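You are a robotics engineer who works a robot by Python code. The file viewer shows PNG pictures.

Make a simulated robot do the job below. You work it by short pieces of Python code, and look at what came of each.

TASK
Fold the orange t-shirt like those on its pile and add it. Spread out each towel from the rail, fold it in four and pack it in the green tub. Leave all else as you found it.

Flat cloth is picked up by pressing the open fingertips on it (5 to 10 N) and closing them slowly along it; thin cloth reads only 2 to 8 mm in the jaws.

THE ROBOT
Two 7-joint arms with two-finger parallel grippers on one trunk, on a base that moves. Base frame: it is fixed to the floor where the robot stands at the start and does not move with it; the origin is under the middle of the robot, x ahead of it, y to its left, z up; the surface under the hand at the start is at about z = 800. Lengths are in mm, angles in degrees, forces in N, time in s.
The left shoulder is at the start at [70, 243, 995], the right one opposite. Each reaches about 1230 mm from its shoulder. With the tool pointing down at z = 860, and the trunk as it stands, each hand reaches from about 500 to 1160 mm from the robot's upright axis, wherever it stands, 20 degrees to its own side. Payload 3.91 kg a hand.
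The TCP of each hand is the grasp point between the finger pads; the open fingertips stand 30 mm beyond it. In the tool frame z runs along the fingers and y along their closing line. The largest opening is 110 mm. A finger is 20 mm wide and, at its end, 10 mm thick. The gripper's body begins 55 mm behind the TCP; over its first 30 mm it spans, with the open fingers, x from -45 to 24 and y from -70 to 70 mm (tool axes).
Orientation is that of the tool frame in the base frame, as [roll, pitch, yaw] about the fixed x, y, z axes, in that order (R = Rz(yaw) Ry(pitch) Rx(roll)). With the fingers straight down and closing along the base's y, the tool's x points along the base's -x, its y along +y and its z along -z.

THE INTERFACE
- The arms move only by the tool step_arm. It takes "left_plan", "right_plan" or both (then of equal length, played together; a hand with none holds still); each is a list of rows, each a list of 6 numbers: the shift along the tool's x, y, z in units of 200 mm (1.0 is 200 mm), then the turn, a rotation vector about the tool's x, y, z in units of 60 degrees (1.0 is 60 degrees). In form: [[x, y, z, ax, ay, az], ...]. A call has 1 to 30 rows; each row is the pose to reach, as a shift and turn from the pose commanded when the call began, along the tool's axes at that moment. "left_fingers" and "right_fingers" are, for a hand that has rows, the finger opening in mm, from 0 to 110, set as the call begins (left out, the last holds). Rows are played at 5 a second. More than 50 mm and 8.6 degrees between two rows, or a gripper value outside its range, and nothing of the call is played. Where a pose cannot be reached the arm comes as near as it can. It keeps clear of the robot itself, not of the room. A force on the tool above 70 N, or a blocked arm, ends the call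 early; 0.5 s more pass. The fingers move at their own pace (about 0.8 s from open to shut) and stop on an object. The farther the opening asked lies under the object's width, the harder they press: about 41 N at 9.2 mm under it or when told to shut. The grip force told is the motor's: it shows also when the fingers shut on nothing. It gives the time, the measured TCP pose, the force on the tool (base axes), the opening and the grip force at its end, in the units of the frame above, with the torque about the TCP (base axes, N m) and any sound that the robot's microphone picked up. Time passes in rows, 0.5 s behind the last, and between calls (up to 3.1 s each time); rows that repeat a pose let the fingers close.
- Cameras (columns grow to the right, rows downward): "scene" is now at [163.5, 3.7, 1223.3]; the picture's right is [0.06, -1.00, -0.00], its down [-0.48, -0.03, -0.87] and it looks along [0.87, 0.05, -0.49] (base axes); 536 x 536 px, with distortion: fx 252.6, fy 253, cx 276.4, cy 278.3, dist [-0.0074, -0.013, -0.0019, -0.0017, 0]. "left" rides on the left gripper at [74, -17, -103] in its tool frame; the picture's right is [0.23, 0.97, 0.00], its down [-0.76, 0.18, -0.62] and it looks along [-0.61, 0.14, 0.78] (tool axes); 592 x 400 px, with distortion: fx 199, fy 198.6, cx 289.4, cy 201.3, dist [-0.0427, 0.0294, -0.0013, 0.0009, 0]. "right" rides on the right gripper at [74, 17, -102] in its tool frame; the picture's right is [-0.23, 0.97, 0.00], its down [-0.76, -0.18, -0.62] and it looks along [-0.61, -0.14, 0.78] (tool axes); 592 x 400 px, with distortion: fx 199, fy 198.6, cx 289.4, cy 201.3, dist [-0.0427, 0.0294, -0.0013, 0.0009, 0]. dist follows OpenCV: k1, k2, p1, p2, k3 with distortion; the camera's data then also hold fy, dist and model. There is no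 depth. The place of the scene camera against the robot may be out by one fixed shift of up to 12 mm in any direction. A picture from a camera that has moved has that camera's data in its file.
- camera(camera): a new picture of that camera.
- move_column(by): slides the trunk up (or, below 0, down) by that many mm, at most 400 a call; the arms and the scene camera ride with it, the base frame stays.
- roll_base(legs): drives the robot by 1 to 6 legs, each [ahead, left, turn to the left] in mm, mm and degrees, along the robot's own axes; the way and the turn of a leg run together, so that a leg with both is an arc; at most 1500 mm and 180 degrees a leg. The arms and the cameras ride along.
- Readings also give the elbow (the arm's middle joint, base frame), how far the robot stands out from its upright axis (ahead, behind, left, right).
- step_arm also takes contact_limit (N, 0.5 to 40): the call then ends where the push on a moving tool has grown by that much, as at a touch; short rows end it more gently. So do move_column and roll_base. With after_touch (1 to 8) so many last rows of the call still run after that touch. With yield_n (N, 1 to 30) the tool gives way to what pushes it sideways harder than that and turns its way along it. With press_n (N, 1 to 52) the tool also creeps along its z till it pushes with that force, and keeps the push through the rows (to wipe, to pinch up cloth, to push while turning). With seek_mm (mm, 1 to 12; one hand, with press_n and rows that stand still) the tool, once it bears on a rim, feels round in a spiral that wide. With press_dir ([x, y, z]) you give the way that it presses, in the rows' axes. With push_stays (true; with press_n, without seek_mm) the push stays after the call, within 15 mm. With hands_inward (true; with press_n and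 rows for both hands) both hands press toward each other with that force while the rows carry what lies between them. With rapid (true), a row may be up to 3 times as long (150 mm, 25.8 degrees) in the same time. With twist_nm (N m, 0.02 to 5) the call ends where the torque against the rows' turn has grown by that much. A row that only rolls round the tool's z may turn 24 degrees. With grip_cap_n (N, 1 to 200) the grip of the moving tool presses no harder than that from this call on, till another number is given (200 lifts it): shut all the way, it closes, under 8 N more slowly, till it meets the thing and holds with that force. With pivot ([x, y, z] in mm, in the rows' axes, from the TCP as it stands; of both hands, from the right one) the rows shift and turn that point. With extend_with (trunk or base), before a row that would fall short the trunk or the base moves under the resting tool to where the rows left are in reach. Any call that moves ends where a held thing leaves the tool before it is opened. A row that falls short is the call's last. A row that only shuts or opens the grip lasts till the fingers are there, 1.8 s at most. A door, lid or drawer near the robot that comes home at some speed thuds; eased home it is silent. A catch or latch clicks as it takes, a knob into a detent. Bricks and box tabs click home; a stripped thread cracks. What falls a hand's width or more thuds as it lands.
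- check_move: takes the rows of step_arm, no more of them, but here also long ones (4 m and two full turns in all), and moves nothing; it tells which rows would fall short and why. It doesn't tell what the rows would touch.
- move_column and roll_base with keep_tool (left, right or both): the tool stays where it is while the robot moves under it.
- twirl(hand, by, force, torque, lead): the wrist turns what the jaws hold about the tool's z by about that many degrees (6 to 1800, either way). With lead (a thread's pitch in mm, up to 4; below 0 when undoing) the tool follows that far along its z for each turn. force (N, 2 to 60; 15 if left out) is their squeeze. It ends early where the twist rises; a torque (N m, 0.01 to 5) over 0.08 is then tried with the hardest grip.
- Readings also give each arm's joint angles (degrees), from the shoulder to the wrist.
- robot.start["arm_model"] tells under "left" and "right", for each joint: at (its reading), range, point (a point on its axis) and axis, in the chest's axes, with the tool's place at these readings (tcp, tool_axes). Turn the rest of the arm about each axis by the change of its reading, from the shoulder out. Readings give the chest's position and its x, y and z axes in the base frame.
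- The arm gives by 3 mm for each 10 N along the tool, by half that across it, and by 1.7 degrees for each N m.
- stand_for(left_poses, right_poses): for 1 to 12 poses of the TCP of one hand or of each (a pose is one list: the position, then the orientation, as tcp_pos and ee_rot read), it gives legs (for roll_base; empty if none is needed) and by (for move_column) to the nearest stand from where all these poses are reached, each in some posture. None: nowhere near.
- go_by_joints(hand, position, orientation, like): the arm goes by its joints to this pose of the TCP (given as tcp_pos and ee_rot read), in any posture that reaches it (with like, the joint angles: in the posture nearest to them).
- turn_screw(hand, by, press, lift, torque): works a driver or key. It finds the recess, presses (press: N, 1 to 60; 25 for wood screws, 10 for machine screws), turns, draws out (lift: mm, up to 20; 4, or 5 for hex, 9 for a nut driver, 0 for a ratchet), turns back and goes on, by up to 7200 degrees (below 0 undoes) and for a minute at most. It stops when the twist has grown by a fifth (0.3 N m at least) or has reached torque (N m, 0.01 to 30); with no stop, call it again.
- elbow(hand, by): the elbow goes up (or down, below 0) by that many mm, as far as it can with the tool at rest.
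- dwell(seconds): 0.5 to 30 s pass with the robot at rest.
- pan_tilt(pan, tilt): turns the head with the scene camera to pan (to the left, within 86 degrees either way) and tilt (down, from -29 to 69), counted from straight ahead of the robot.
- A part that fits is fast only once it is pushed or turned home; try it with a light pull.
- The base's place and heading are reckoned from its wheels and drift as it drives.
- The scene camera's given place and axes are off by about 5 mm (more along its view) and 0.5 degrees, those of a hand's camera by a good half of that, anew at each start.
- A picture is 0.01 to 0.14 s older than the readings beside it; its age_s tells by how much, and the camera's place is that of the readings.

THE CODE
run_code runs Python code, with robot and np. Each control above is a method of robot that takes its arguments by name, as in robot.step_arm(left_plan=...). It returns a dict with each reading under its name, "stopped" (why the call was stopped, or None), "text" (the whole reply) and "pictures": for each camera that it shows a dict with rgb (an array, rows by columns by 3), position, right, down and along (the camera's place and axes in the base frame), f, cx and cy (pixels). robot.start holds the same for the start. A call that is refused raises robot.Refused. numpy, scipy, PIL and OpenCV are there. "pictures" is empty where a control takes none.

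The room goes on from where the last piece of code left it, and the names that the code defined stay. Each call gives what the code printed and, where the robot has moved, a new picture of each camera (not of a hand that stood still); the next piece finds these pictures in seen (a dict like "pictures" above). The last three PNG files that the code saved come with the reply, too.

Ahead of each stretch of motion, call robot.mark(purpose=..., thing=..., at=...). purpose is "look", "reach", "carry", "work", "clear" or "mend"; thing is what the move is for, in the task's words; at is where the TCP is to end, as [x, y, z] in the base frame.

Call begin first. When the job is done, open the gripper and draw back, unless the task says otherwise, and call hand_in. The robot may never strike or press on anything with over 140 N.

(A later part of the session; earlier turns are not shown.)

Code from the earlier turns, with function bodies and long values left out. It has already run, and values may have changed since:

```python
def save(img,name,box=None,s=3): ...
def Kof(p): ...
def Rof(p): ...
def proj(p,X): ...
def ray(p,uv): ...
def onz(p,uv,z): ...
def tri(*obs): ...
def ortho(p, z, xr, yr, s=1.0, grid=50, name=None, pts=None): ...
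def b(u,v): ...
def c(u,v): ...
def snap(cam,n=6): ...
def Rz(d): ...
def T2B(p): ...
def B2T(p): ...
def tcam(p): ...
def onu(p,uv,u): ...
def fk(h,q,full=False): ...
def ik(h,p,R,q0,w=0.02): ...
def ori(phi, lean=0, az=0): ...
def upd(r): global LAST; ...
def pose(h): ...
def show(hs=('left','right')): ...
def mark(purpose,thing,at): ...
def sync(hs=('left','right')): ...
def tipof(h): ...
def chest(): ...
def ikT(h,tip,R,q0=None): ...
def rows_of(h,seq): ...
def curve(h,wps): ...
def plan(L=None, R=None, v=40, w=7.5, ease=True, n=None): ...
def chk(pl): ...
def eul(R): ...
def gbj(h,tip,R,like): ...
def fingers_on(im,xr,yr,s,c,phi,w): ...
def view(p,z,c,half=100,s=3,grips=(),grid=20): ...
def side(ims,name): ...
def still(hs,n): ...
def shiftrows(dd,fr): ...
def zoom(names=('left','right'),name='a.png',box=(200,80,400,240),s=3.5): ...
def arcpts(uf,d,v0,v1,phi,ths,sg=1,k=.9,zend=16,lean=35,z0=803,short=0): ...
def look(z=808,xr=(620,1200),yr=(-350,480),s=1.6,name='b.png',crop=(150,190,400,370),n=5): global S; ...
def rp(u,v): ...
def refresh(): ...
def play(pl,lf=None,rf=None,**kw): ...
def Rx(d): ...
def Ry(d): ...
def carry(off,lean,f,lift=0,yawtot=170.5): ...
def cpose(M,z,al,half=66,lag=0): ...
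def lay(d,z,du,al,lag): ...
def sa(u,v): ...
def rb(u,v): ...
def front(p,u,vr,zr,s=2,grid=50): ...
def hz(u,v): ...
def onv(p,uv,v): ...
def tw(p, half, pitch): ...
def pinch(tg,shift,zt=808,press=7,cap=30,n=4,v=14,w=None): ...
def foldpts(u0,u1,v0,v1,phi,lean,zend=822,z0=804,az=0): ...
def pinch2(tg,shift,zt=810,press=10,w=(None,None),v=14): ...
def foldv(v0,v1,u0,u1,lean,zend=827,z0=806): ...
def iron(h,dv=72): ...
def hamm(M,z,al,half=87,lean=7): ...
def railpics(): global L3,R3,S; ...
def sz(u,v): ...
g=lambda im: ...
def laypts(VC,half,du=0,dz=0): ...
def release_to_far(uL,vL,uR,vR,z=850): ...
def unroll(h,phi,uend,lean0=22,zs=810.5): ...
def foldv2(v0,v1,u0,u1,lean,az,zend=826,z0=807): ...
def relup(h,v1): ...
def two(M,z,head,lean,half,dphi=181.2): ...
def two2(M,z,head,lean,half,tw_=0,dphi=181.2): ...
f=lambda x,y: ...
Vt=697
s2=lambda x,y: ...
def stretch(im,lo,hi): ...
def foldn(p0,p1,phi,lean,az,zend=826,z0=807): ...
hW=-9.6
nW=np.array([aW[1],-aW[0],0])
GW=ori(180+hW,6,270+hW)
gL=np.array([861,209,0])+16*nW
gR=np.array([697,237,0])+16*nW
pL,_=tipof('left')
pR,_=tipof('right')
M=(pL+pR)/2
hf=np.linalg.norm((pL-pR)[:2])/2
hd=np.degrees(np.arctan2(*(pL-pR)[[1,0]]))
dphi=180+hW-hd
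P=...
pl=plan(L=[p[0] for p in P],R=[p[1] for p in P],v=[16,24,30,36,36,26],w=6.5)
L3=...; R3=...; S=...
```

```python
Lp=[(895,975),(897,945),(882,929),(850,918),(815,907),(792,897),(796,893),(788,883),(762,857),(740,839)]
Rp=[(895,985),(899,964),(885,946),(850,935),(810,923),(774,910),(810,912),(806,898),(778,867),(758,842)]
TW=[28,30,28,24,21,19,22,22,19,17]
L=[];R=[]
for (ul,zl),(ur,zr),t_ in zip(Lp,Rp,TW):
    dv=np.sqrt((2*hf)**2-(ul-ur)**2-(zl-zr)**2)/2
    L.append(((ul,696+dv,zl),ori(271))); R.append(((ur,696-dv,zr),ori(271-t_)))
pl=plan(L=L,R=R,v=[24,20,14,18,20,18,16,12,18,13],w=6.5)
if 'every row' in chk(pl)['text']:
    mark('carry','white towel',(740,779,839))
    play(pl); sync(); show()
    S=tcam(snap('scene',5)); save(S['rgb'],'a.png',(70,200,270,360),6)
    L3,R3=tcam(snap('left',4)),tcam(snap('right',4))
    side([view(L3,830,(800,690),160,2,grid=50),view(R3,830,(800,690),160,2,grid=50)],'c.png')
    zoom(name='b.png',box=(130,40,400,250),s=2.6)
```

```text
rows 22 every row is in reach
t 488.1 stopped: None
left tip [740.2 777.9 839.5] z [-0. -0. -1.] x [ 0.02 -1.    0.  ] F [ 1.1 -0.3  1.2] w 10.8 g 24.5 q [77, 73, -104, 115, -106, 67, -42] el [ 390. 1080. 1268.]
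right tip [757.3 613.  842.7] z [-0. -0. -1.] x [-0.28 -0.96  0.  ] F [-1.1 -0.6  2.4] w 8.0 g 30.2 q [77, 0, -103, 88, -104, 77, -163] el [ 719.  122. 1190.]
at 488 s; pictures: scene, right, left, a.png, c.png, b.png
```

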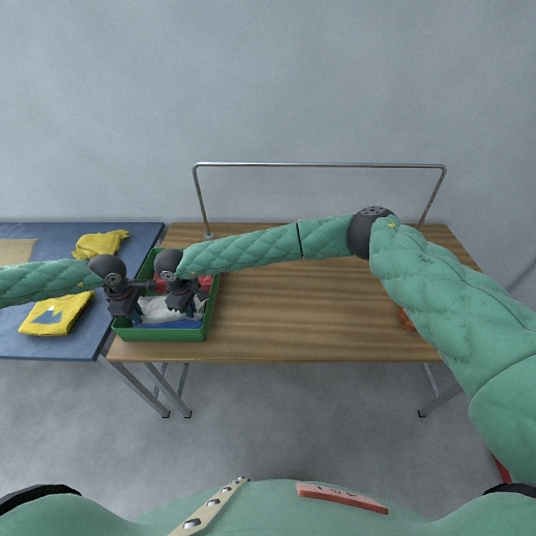

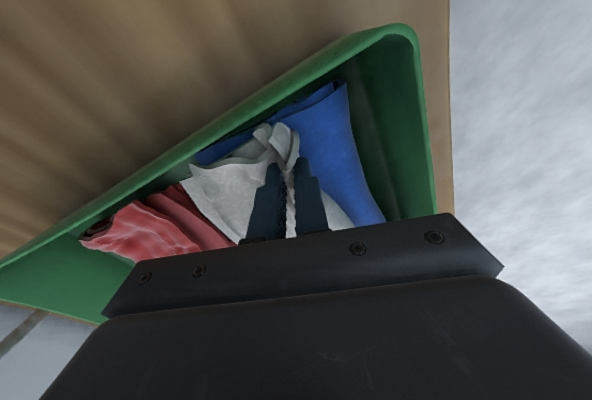

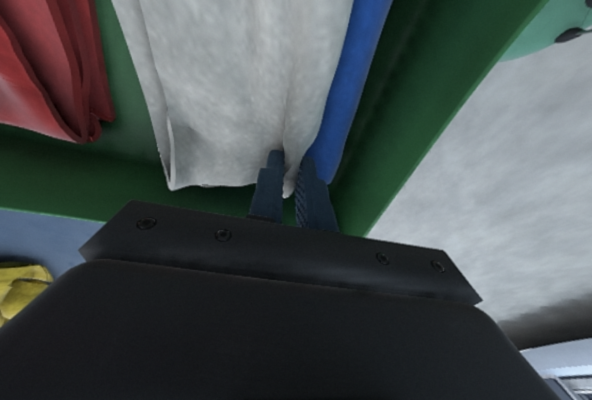

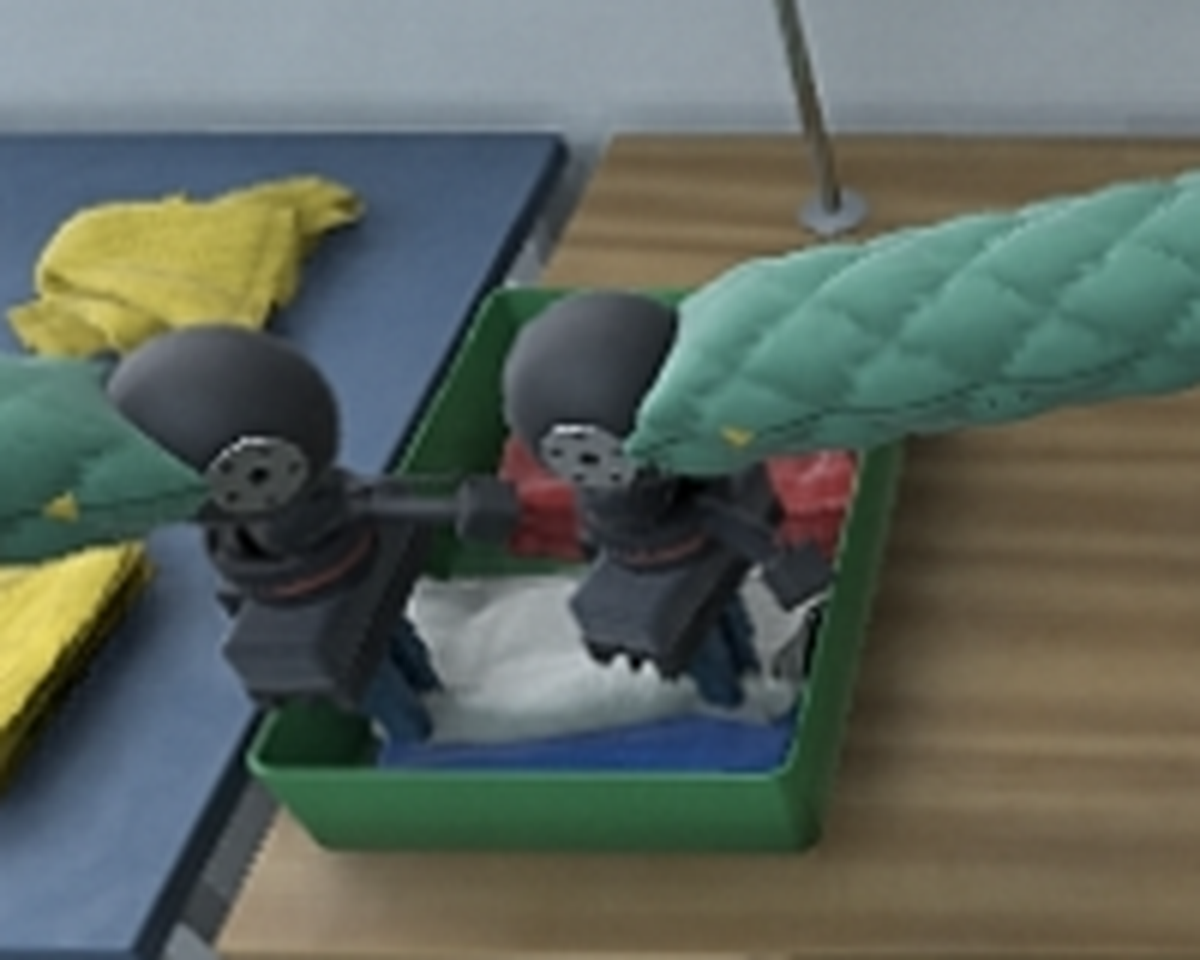

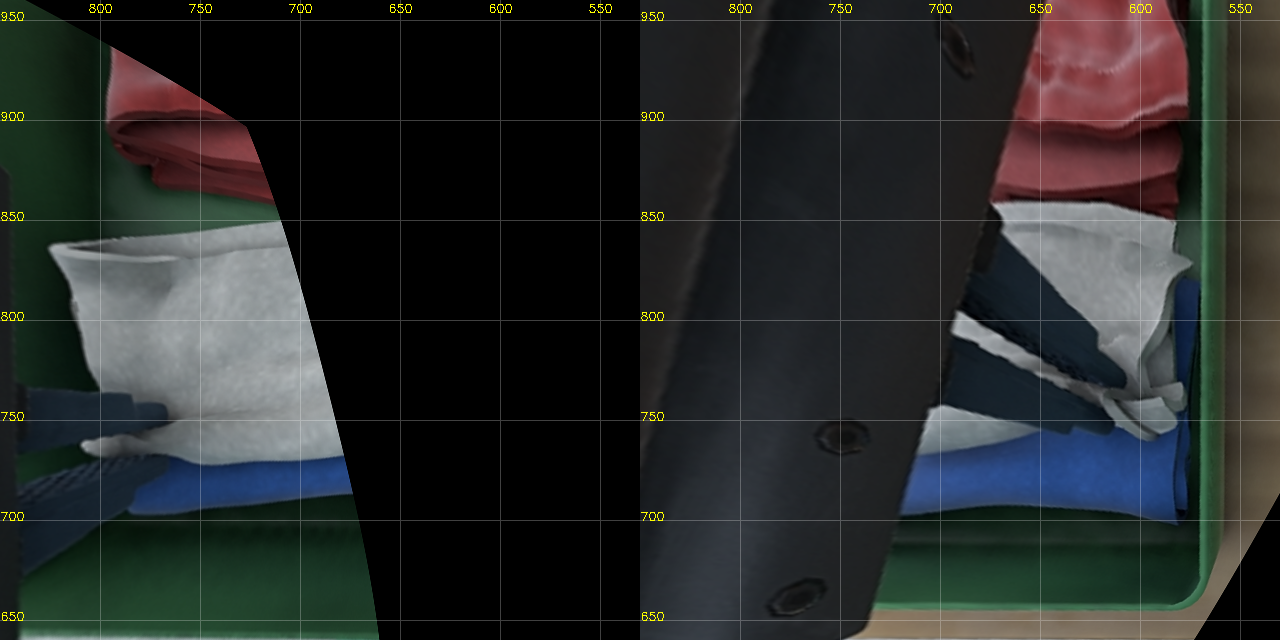

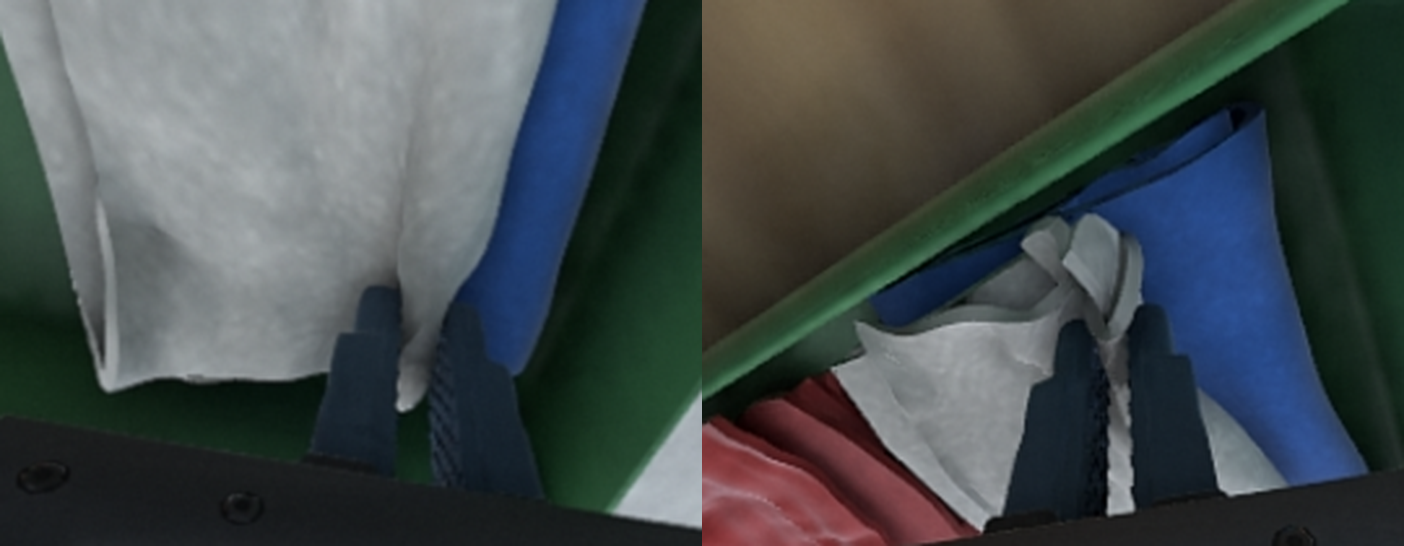

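```python
pL,RL=tipof('left'); pR,RR=tipof('right')
a=plan(L=[(pL+[-3,0,10],RL),(pL+[0,0,95],RL)],R=[(pR+[-5,0,10],RR),(pR+[-4,0,95],RR)],v=[7,26])
for h in a: a[h]=[(tipof(h)[0]+[-1,0,1],tipof(h)[1])]*2+a[h]
mark('clear','white towel',(740,778,935))
play(a,lf=32,rf=32,grip_cap_n=200); sync(); show()
S=tcam(snap('scene',5)); save(S['rgb'],'a.png',(90,230,250,360),7.5)
L3,R3=tcam(snap('left',5)),tcam(snap('right',5))
side([view(L3,835,(800,690),160,2,grid=50),view(R3,835,(800,690),160,2,grid=50)],'c.png')
save(g(R3['rgb']),'b.png',(170,50,390,230),5.5)
```

```text
t 490.7 stopped: None
left tip [739.4 778.2 934.1] z [ 0.  0. -1.] x [ 0.02 -1.    0.  ] F [ 0.1  0.5 -0.4] w 31.8 g 0.0 q [84, 76, -102, 120, -101, 75, -43] el [ 367. 1091. 1296.]
right tip [753.7 612.5 937.1] z [-0. -0. -1.] x [-0.28 -0.96  0.  ] F [-0.4 -0.7 -0.7] w 32.0 g 0.1 q [82, 1, -98, 93, -99, 82, -161] el [ 729.  111. 1237.]
at 491 s; pictures: scene, right, left, a.png, c.png, b.png
```

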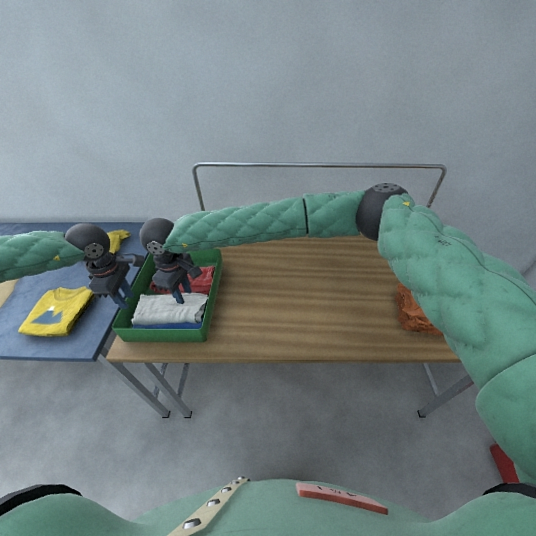

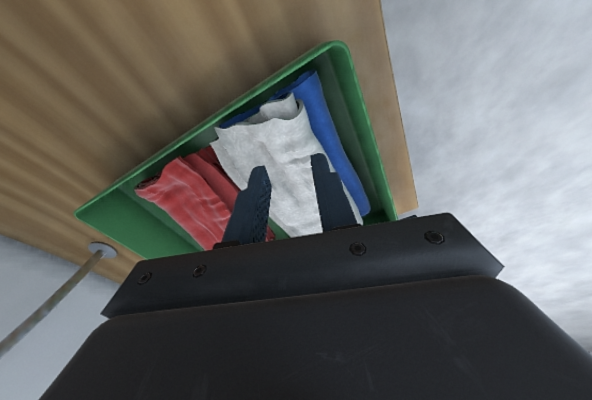

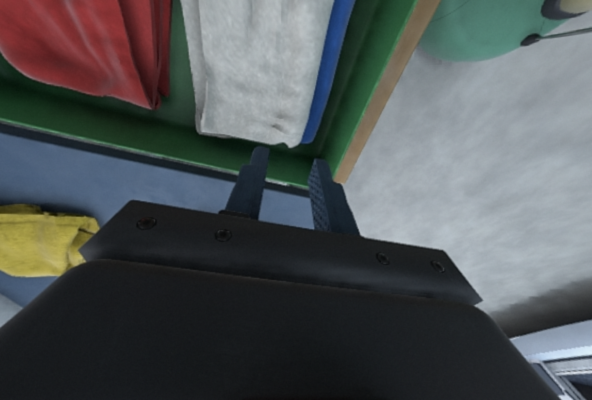

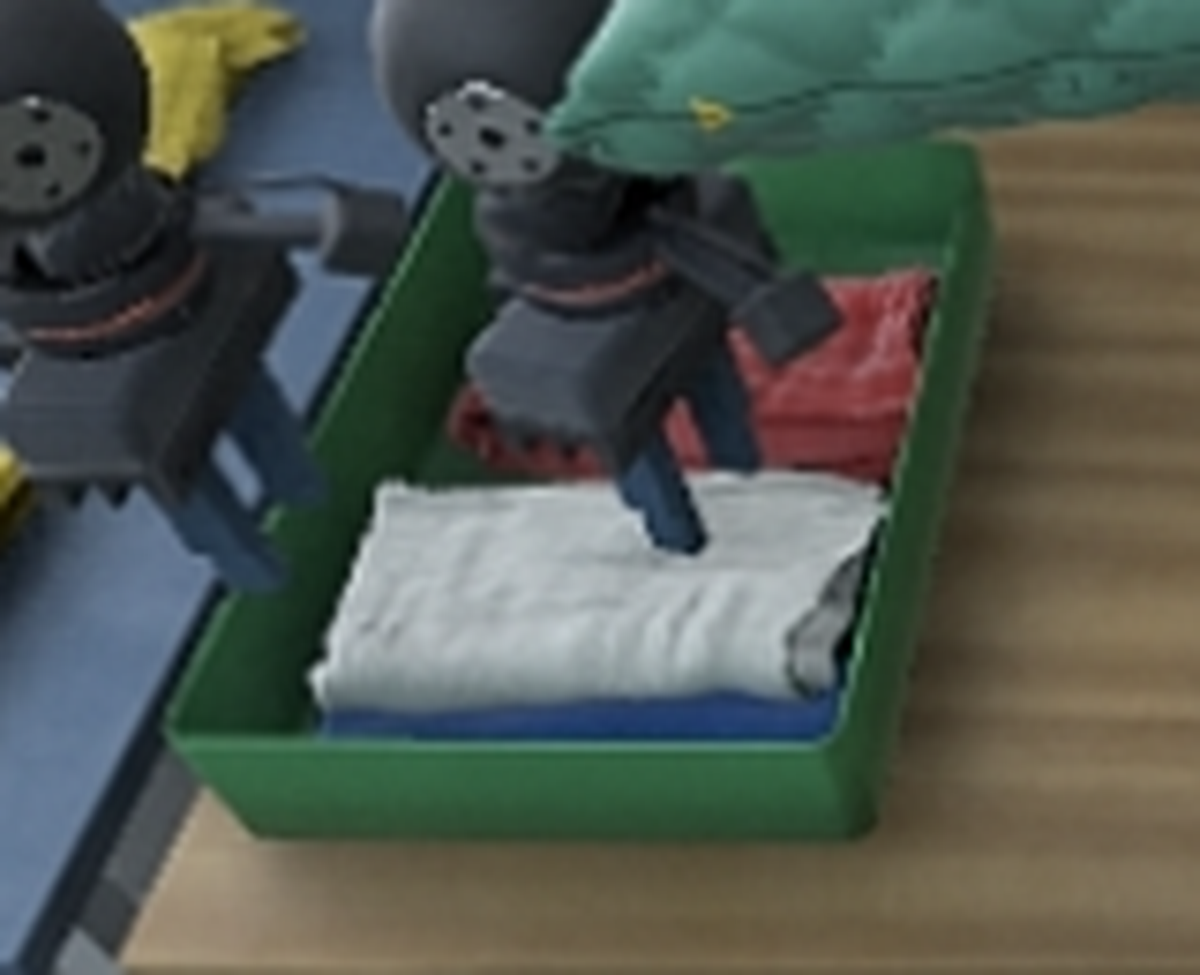

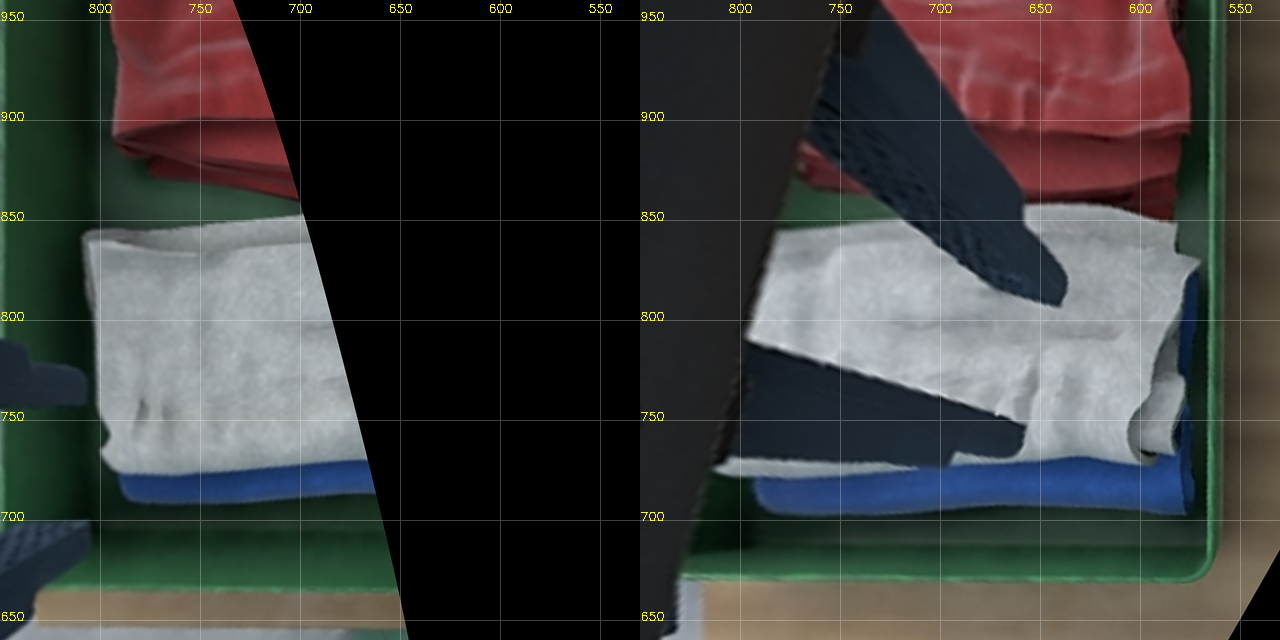

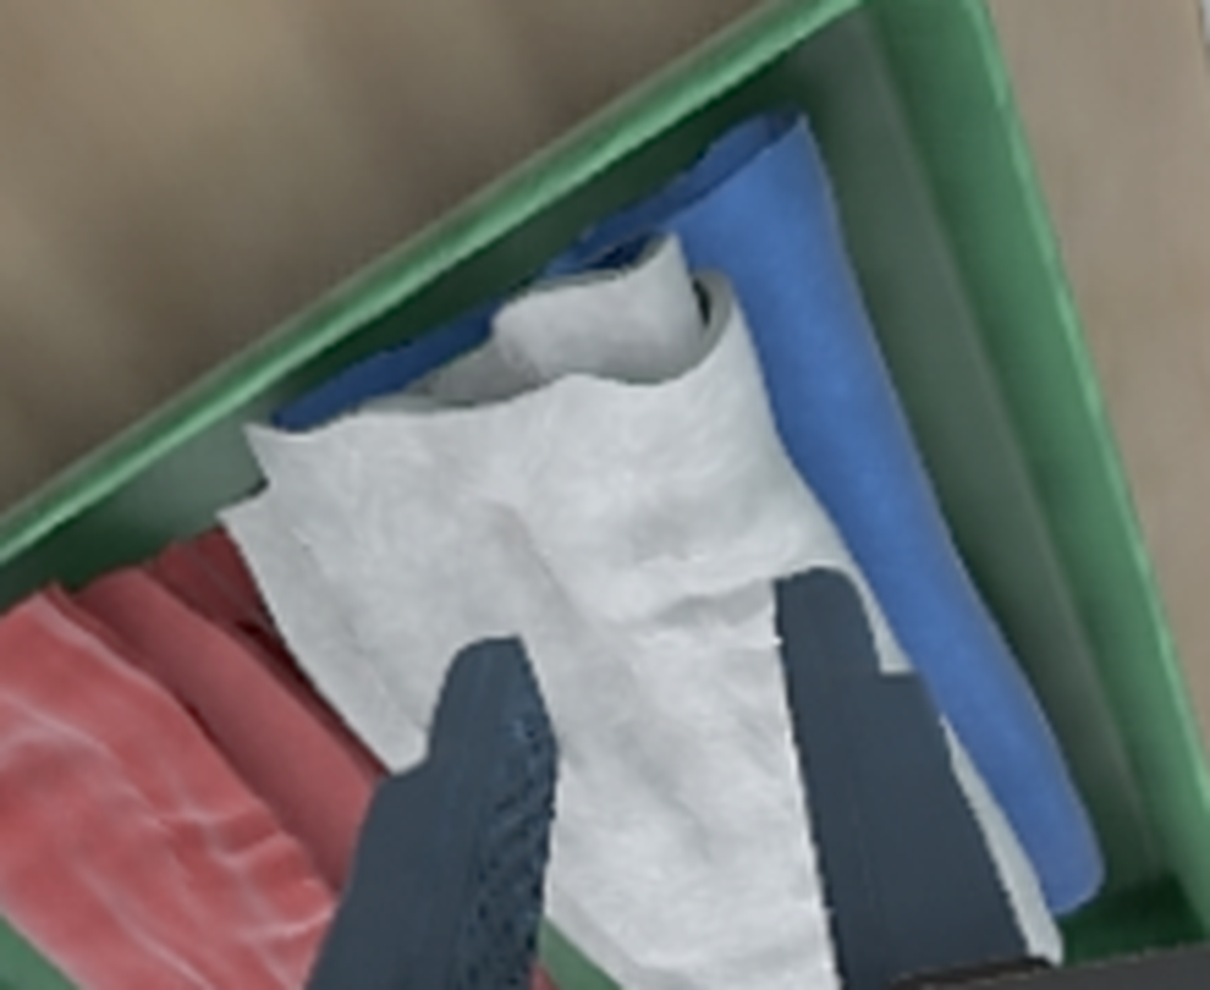

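```python
L3,R3=tcam(snap('left',8)),tcam(snap('right',8))
for p in (L3,R3): p['rgb']=g(p['rgb']).astype(np.uint8)
side([view(L3,820,(920,760),110,2.9),view(R3,820,(920,640),110,2.9)],'c.png')
save(R3['rgb'],'b.png',(110,110,280,260),7)
save(L3['rgb'],'a.png',(0,0,230,150),5.5)
```

```text
at 491 s; pictures: c.png, b.png, a.png
```

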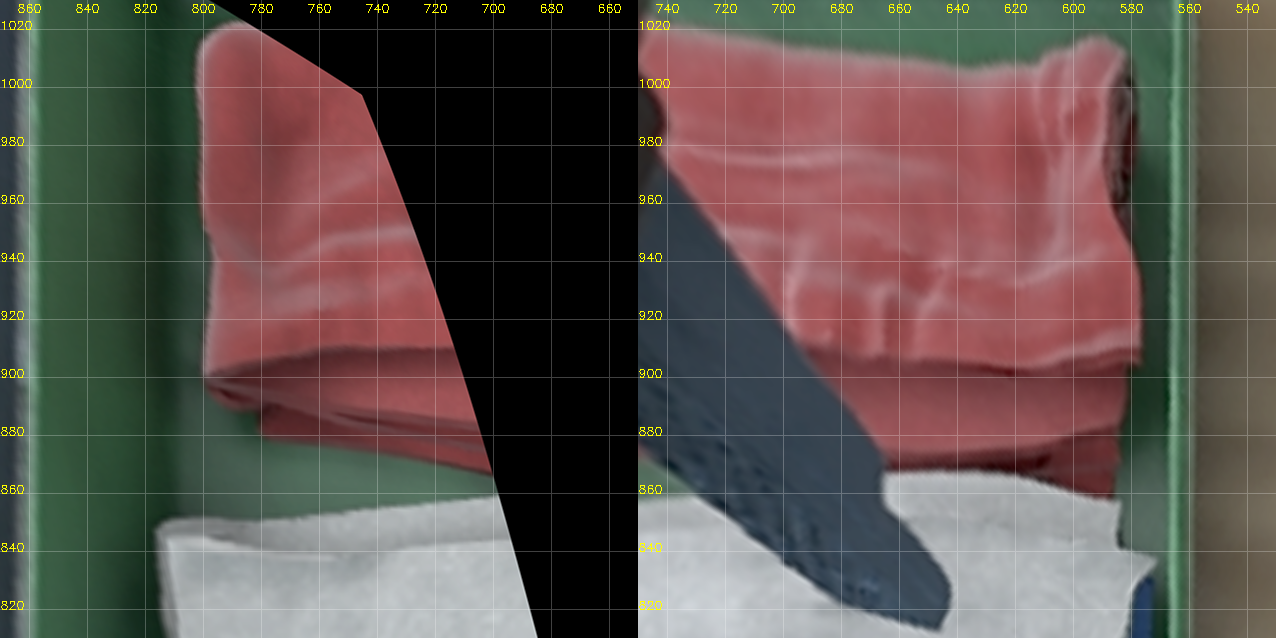

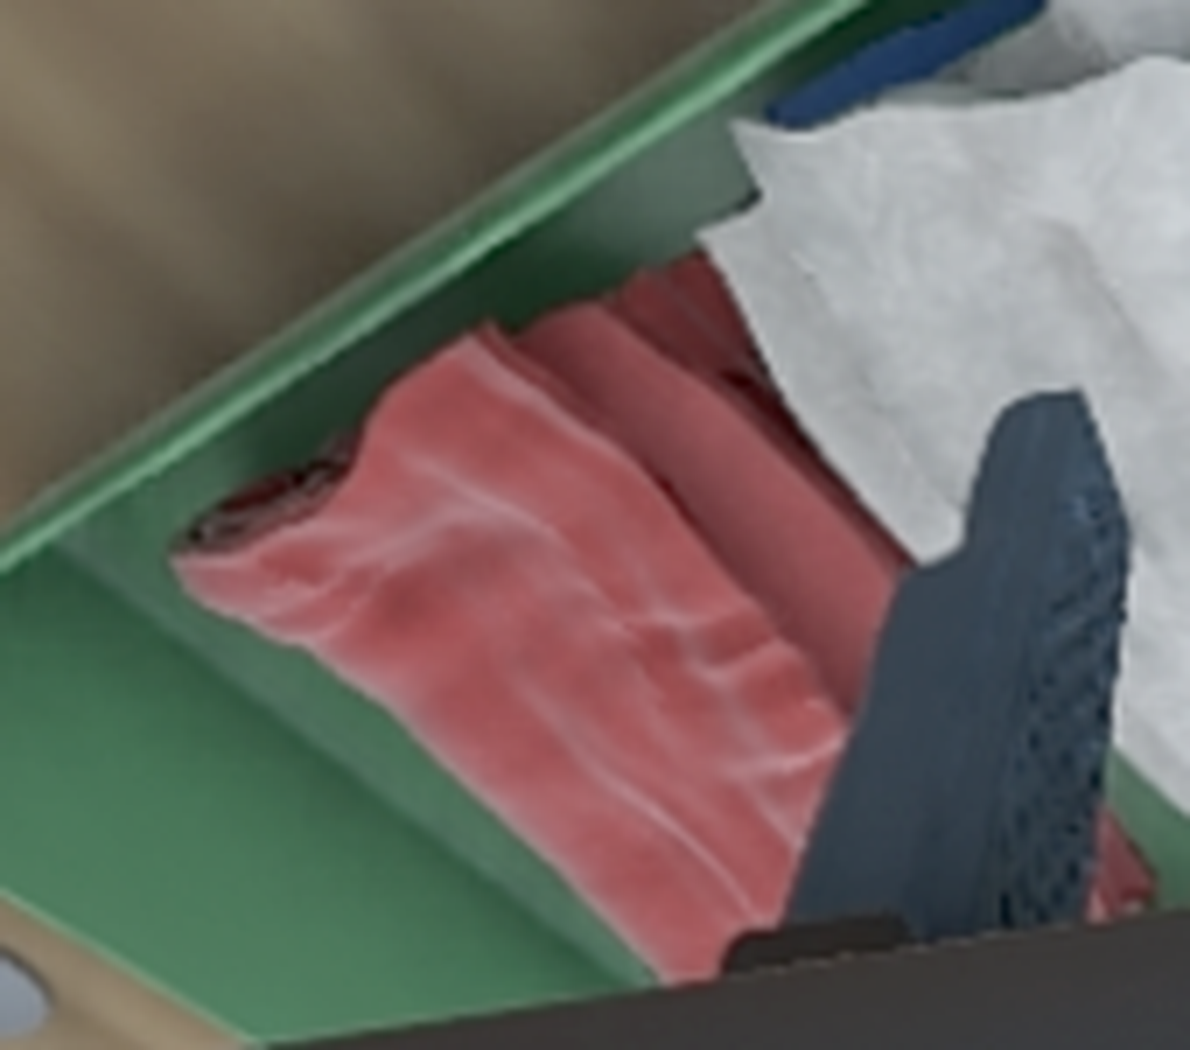

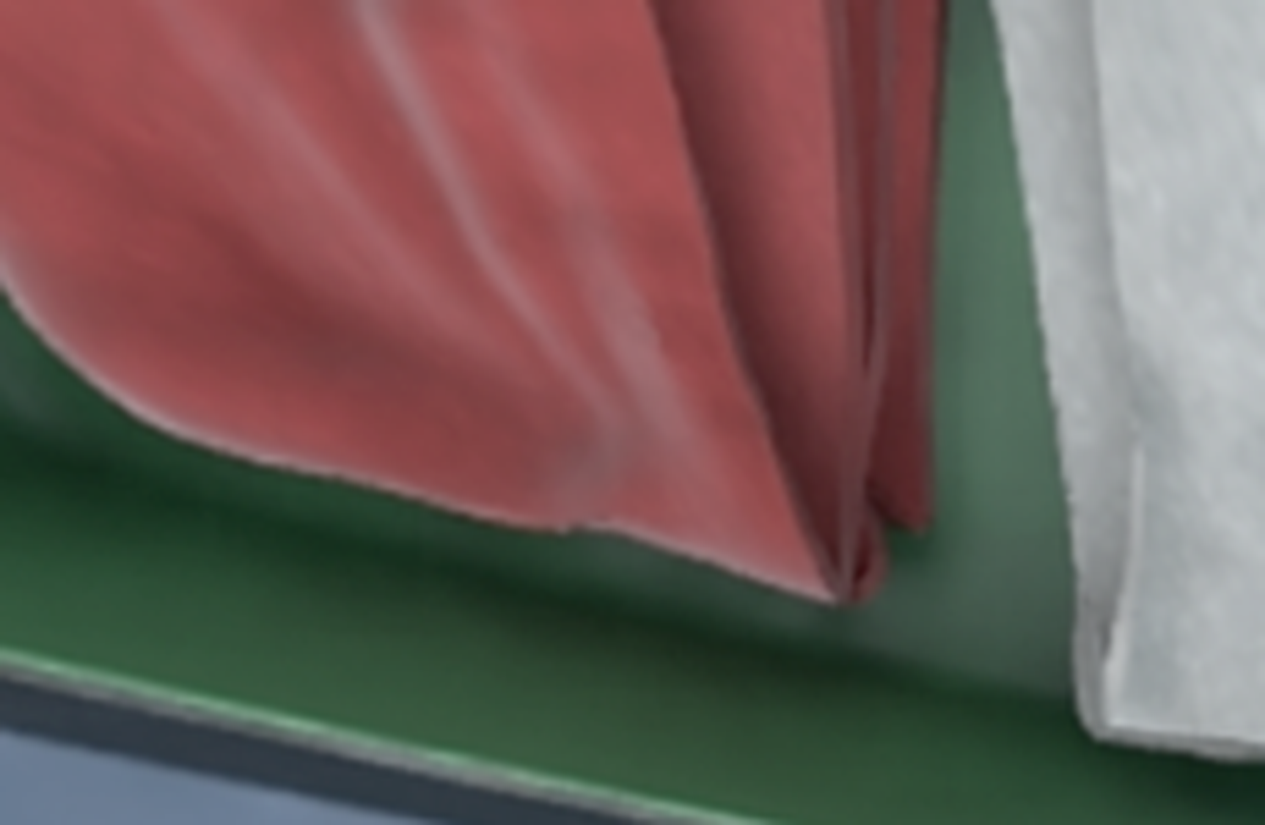

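```python
pl=plan(L=[((700,775,1010),ori(268)),((620,770,1060),ori(255)),((560,765,1080),ori(245))],R=[((725,545,1015),ori(243)),((660,330,1070),ori(215)),((620,150,1090),ori(190))],v=42,w=8)
if 'every row' in chk(pl)['text']:
    mark('clear','green tub',(560,765,1080))
    play(pl,lf=80,rf=80); sync(); show()
    S=tcam(snap('scene',8)); save(S['rgb'],'a.png',(90,230,250,360),7.5); save(S['rgb'],'b.png',(370,255,500,360),9)
    save(S['rgb'],'c.png',(0,130,536,400),2.4)
```

```text
rows 14 every row is in reach
t 494.6 stopped: None
left tip [ 559.1  763.8 1080. ] z [ 0.  0. -1.] x [-0.42 -0.91 -0.  ] F [ 0.2  0.1 -0.2] w 80.0 g 0.1 q [89, 94, -92, 143, -92, 88, -65] el [ 200. 1119. 1320.]
right tip [ 620.   149.2 1090.2] z [ 0.01 -0.   -1.  ] x [-0.98 -0.18 -0.01] F [-0.7 -0.7 -0.6] w 80.5 g 0.0 q [89, 57, -90, 141, -92, 90, -107] el [ 517. -344. 1315.]
at 495 s; pictures: scene, right, left, a.png, b.png, c.png
```

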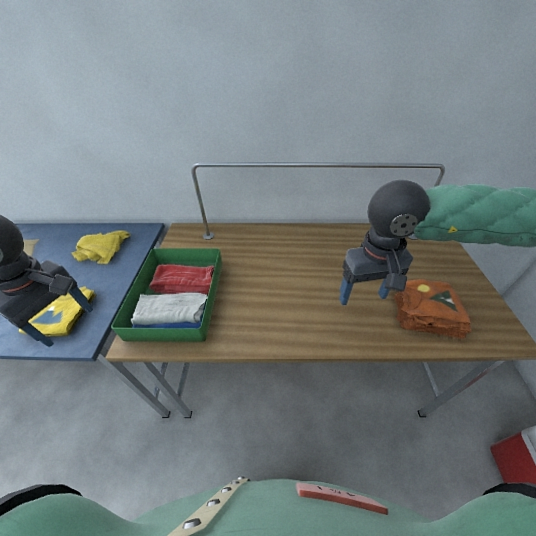

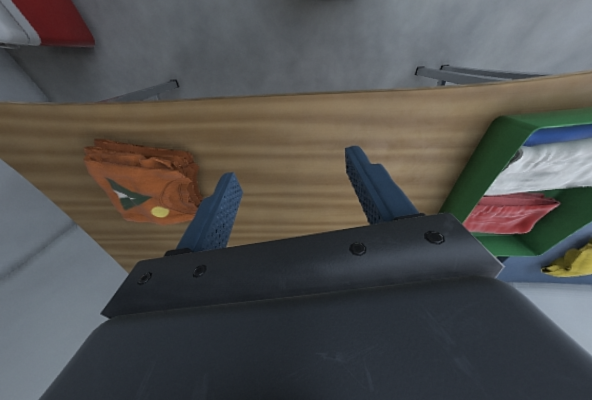

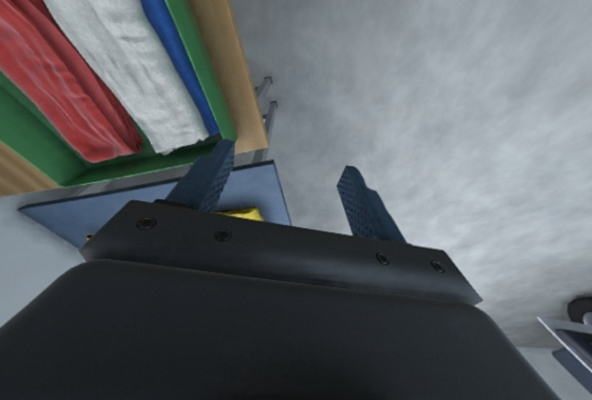

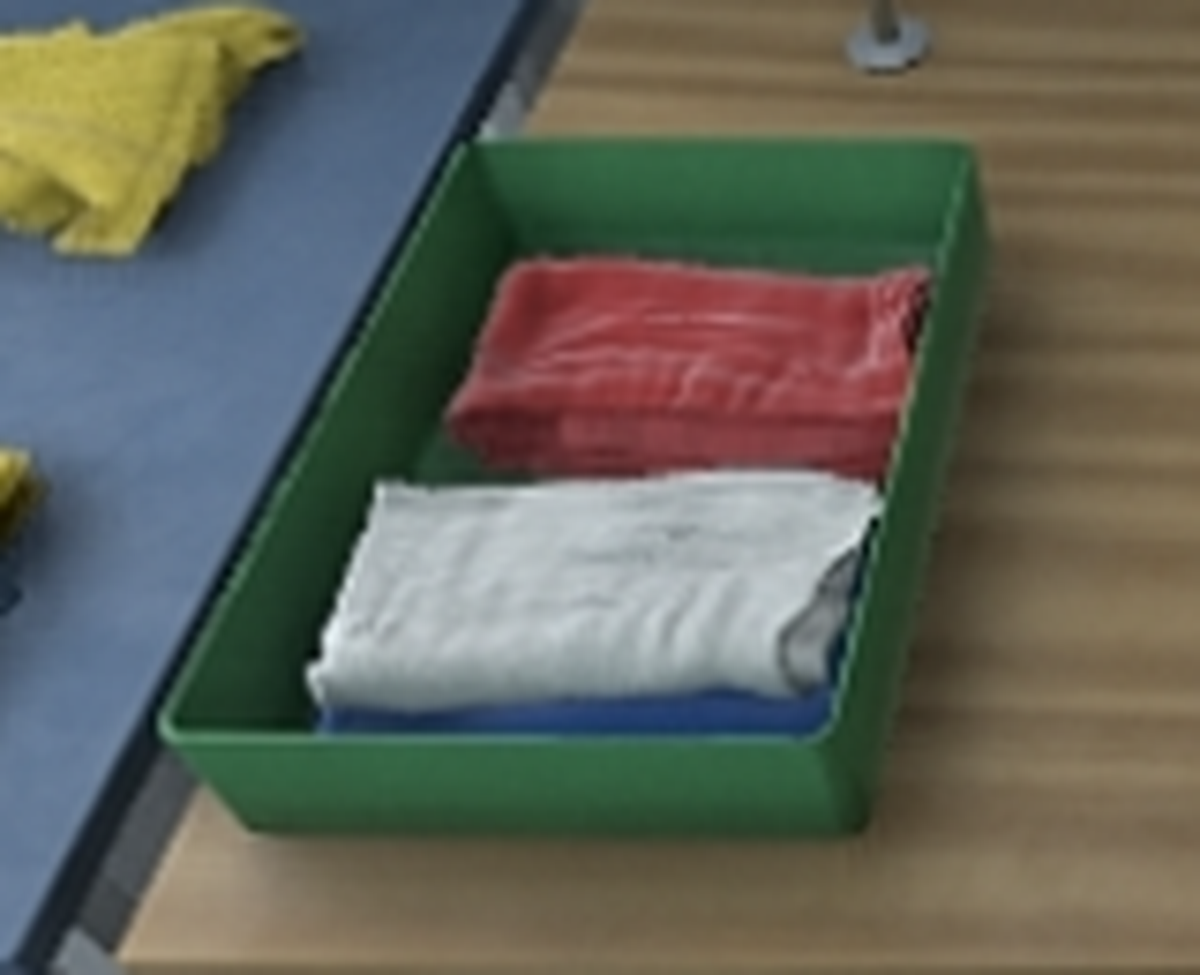

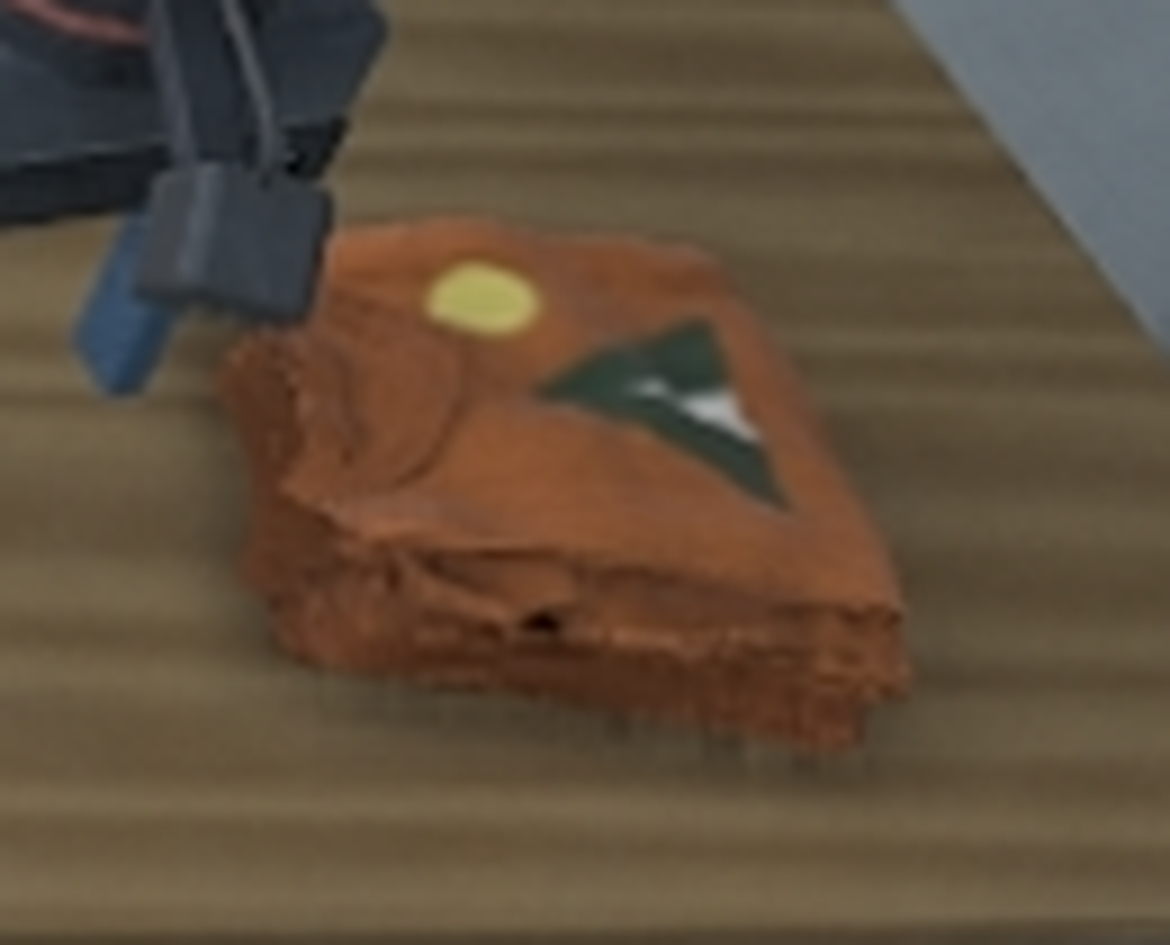

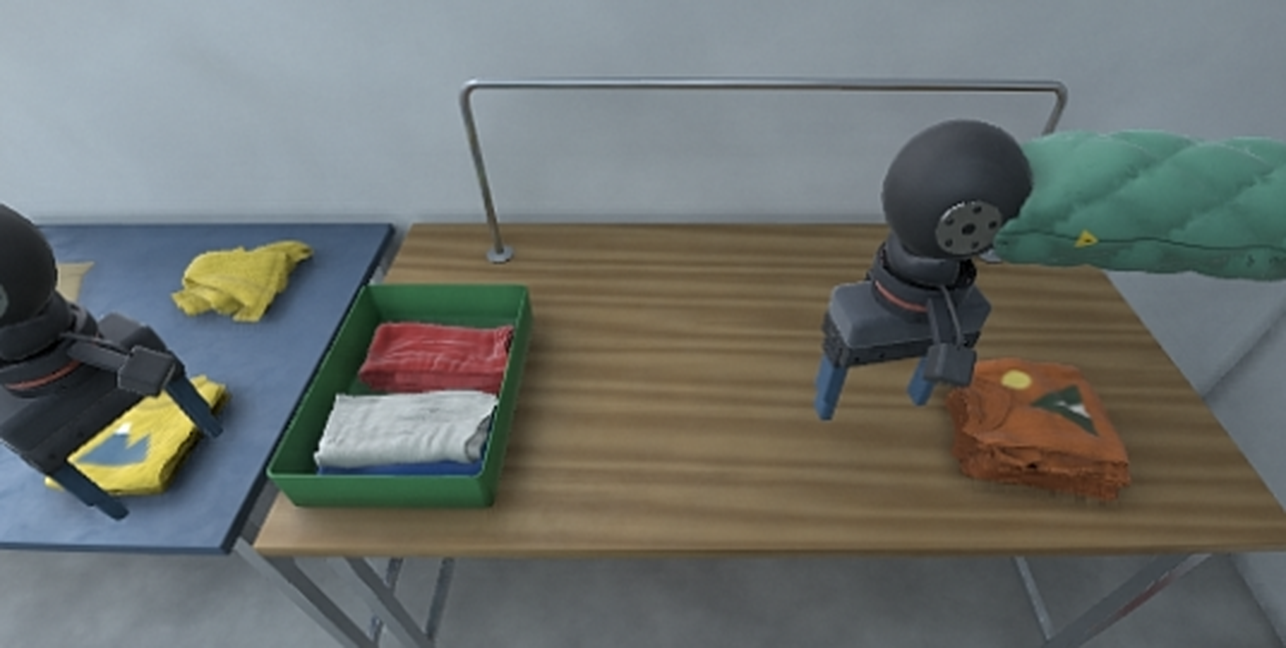

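Request:
hand_in()

```text
Handed in.
```

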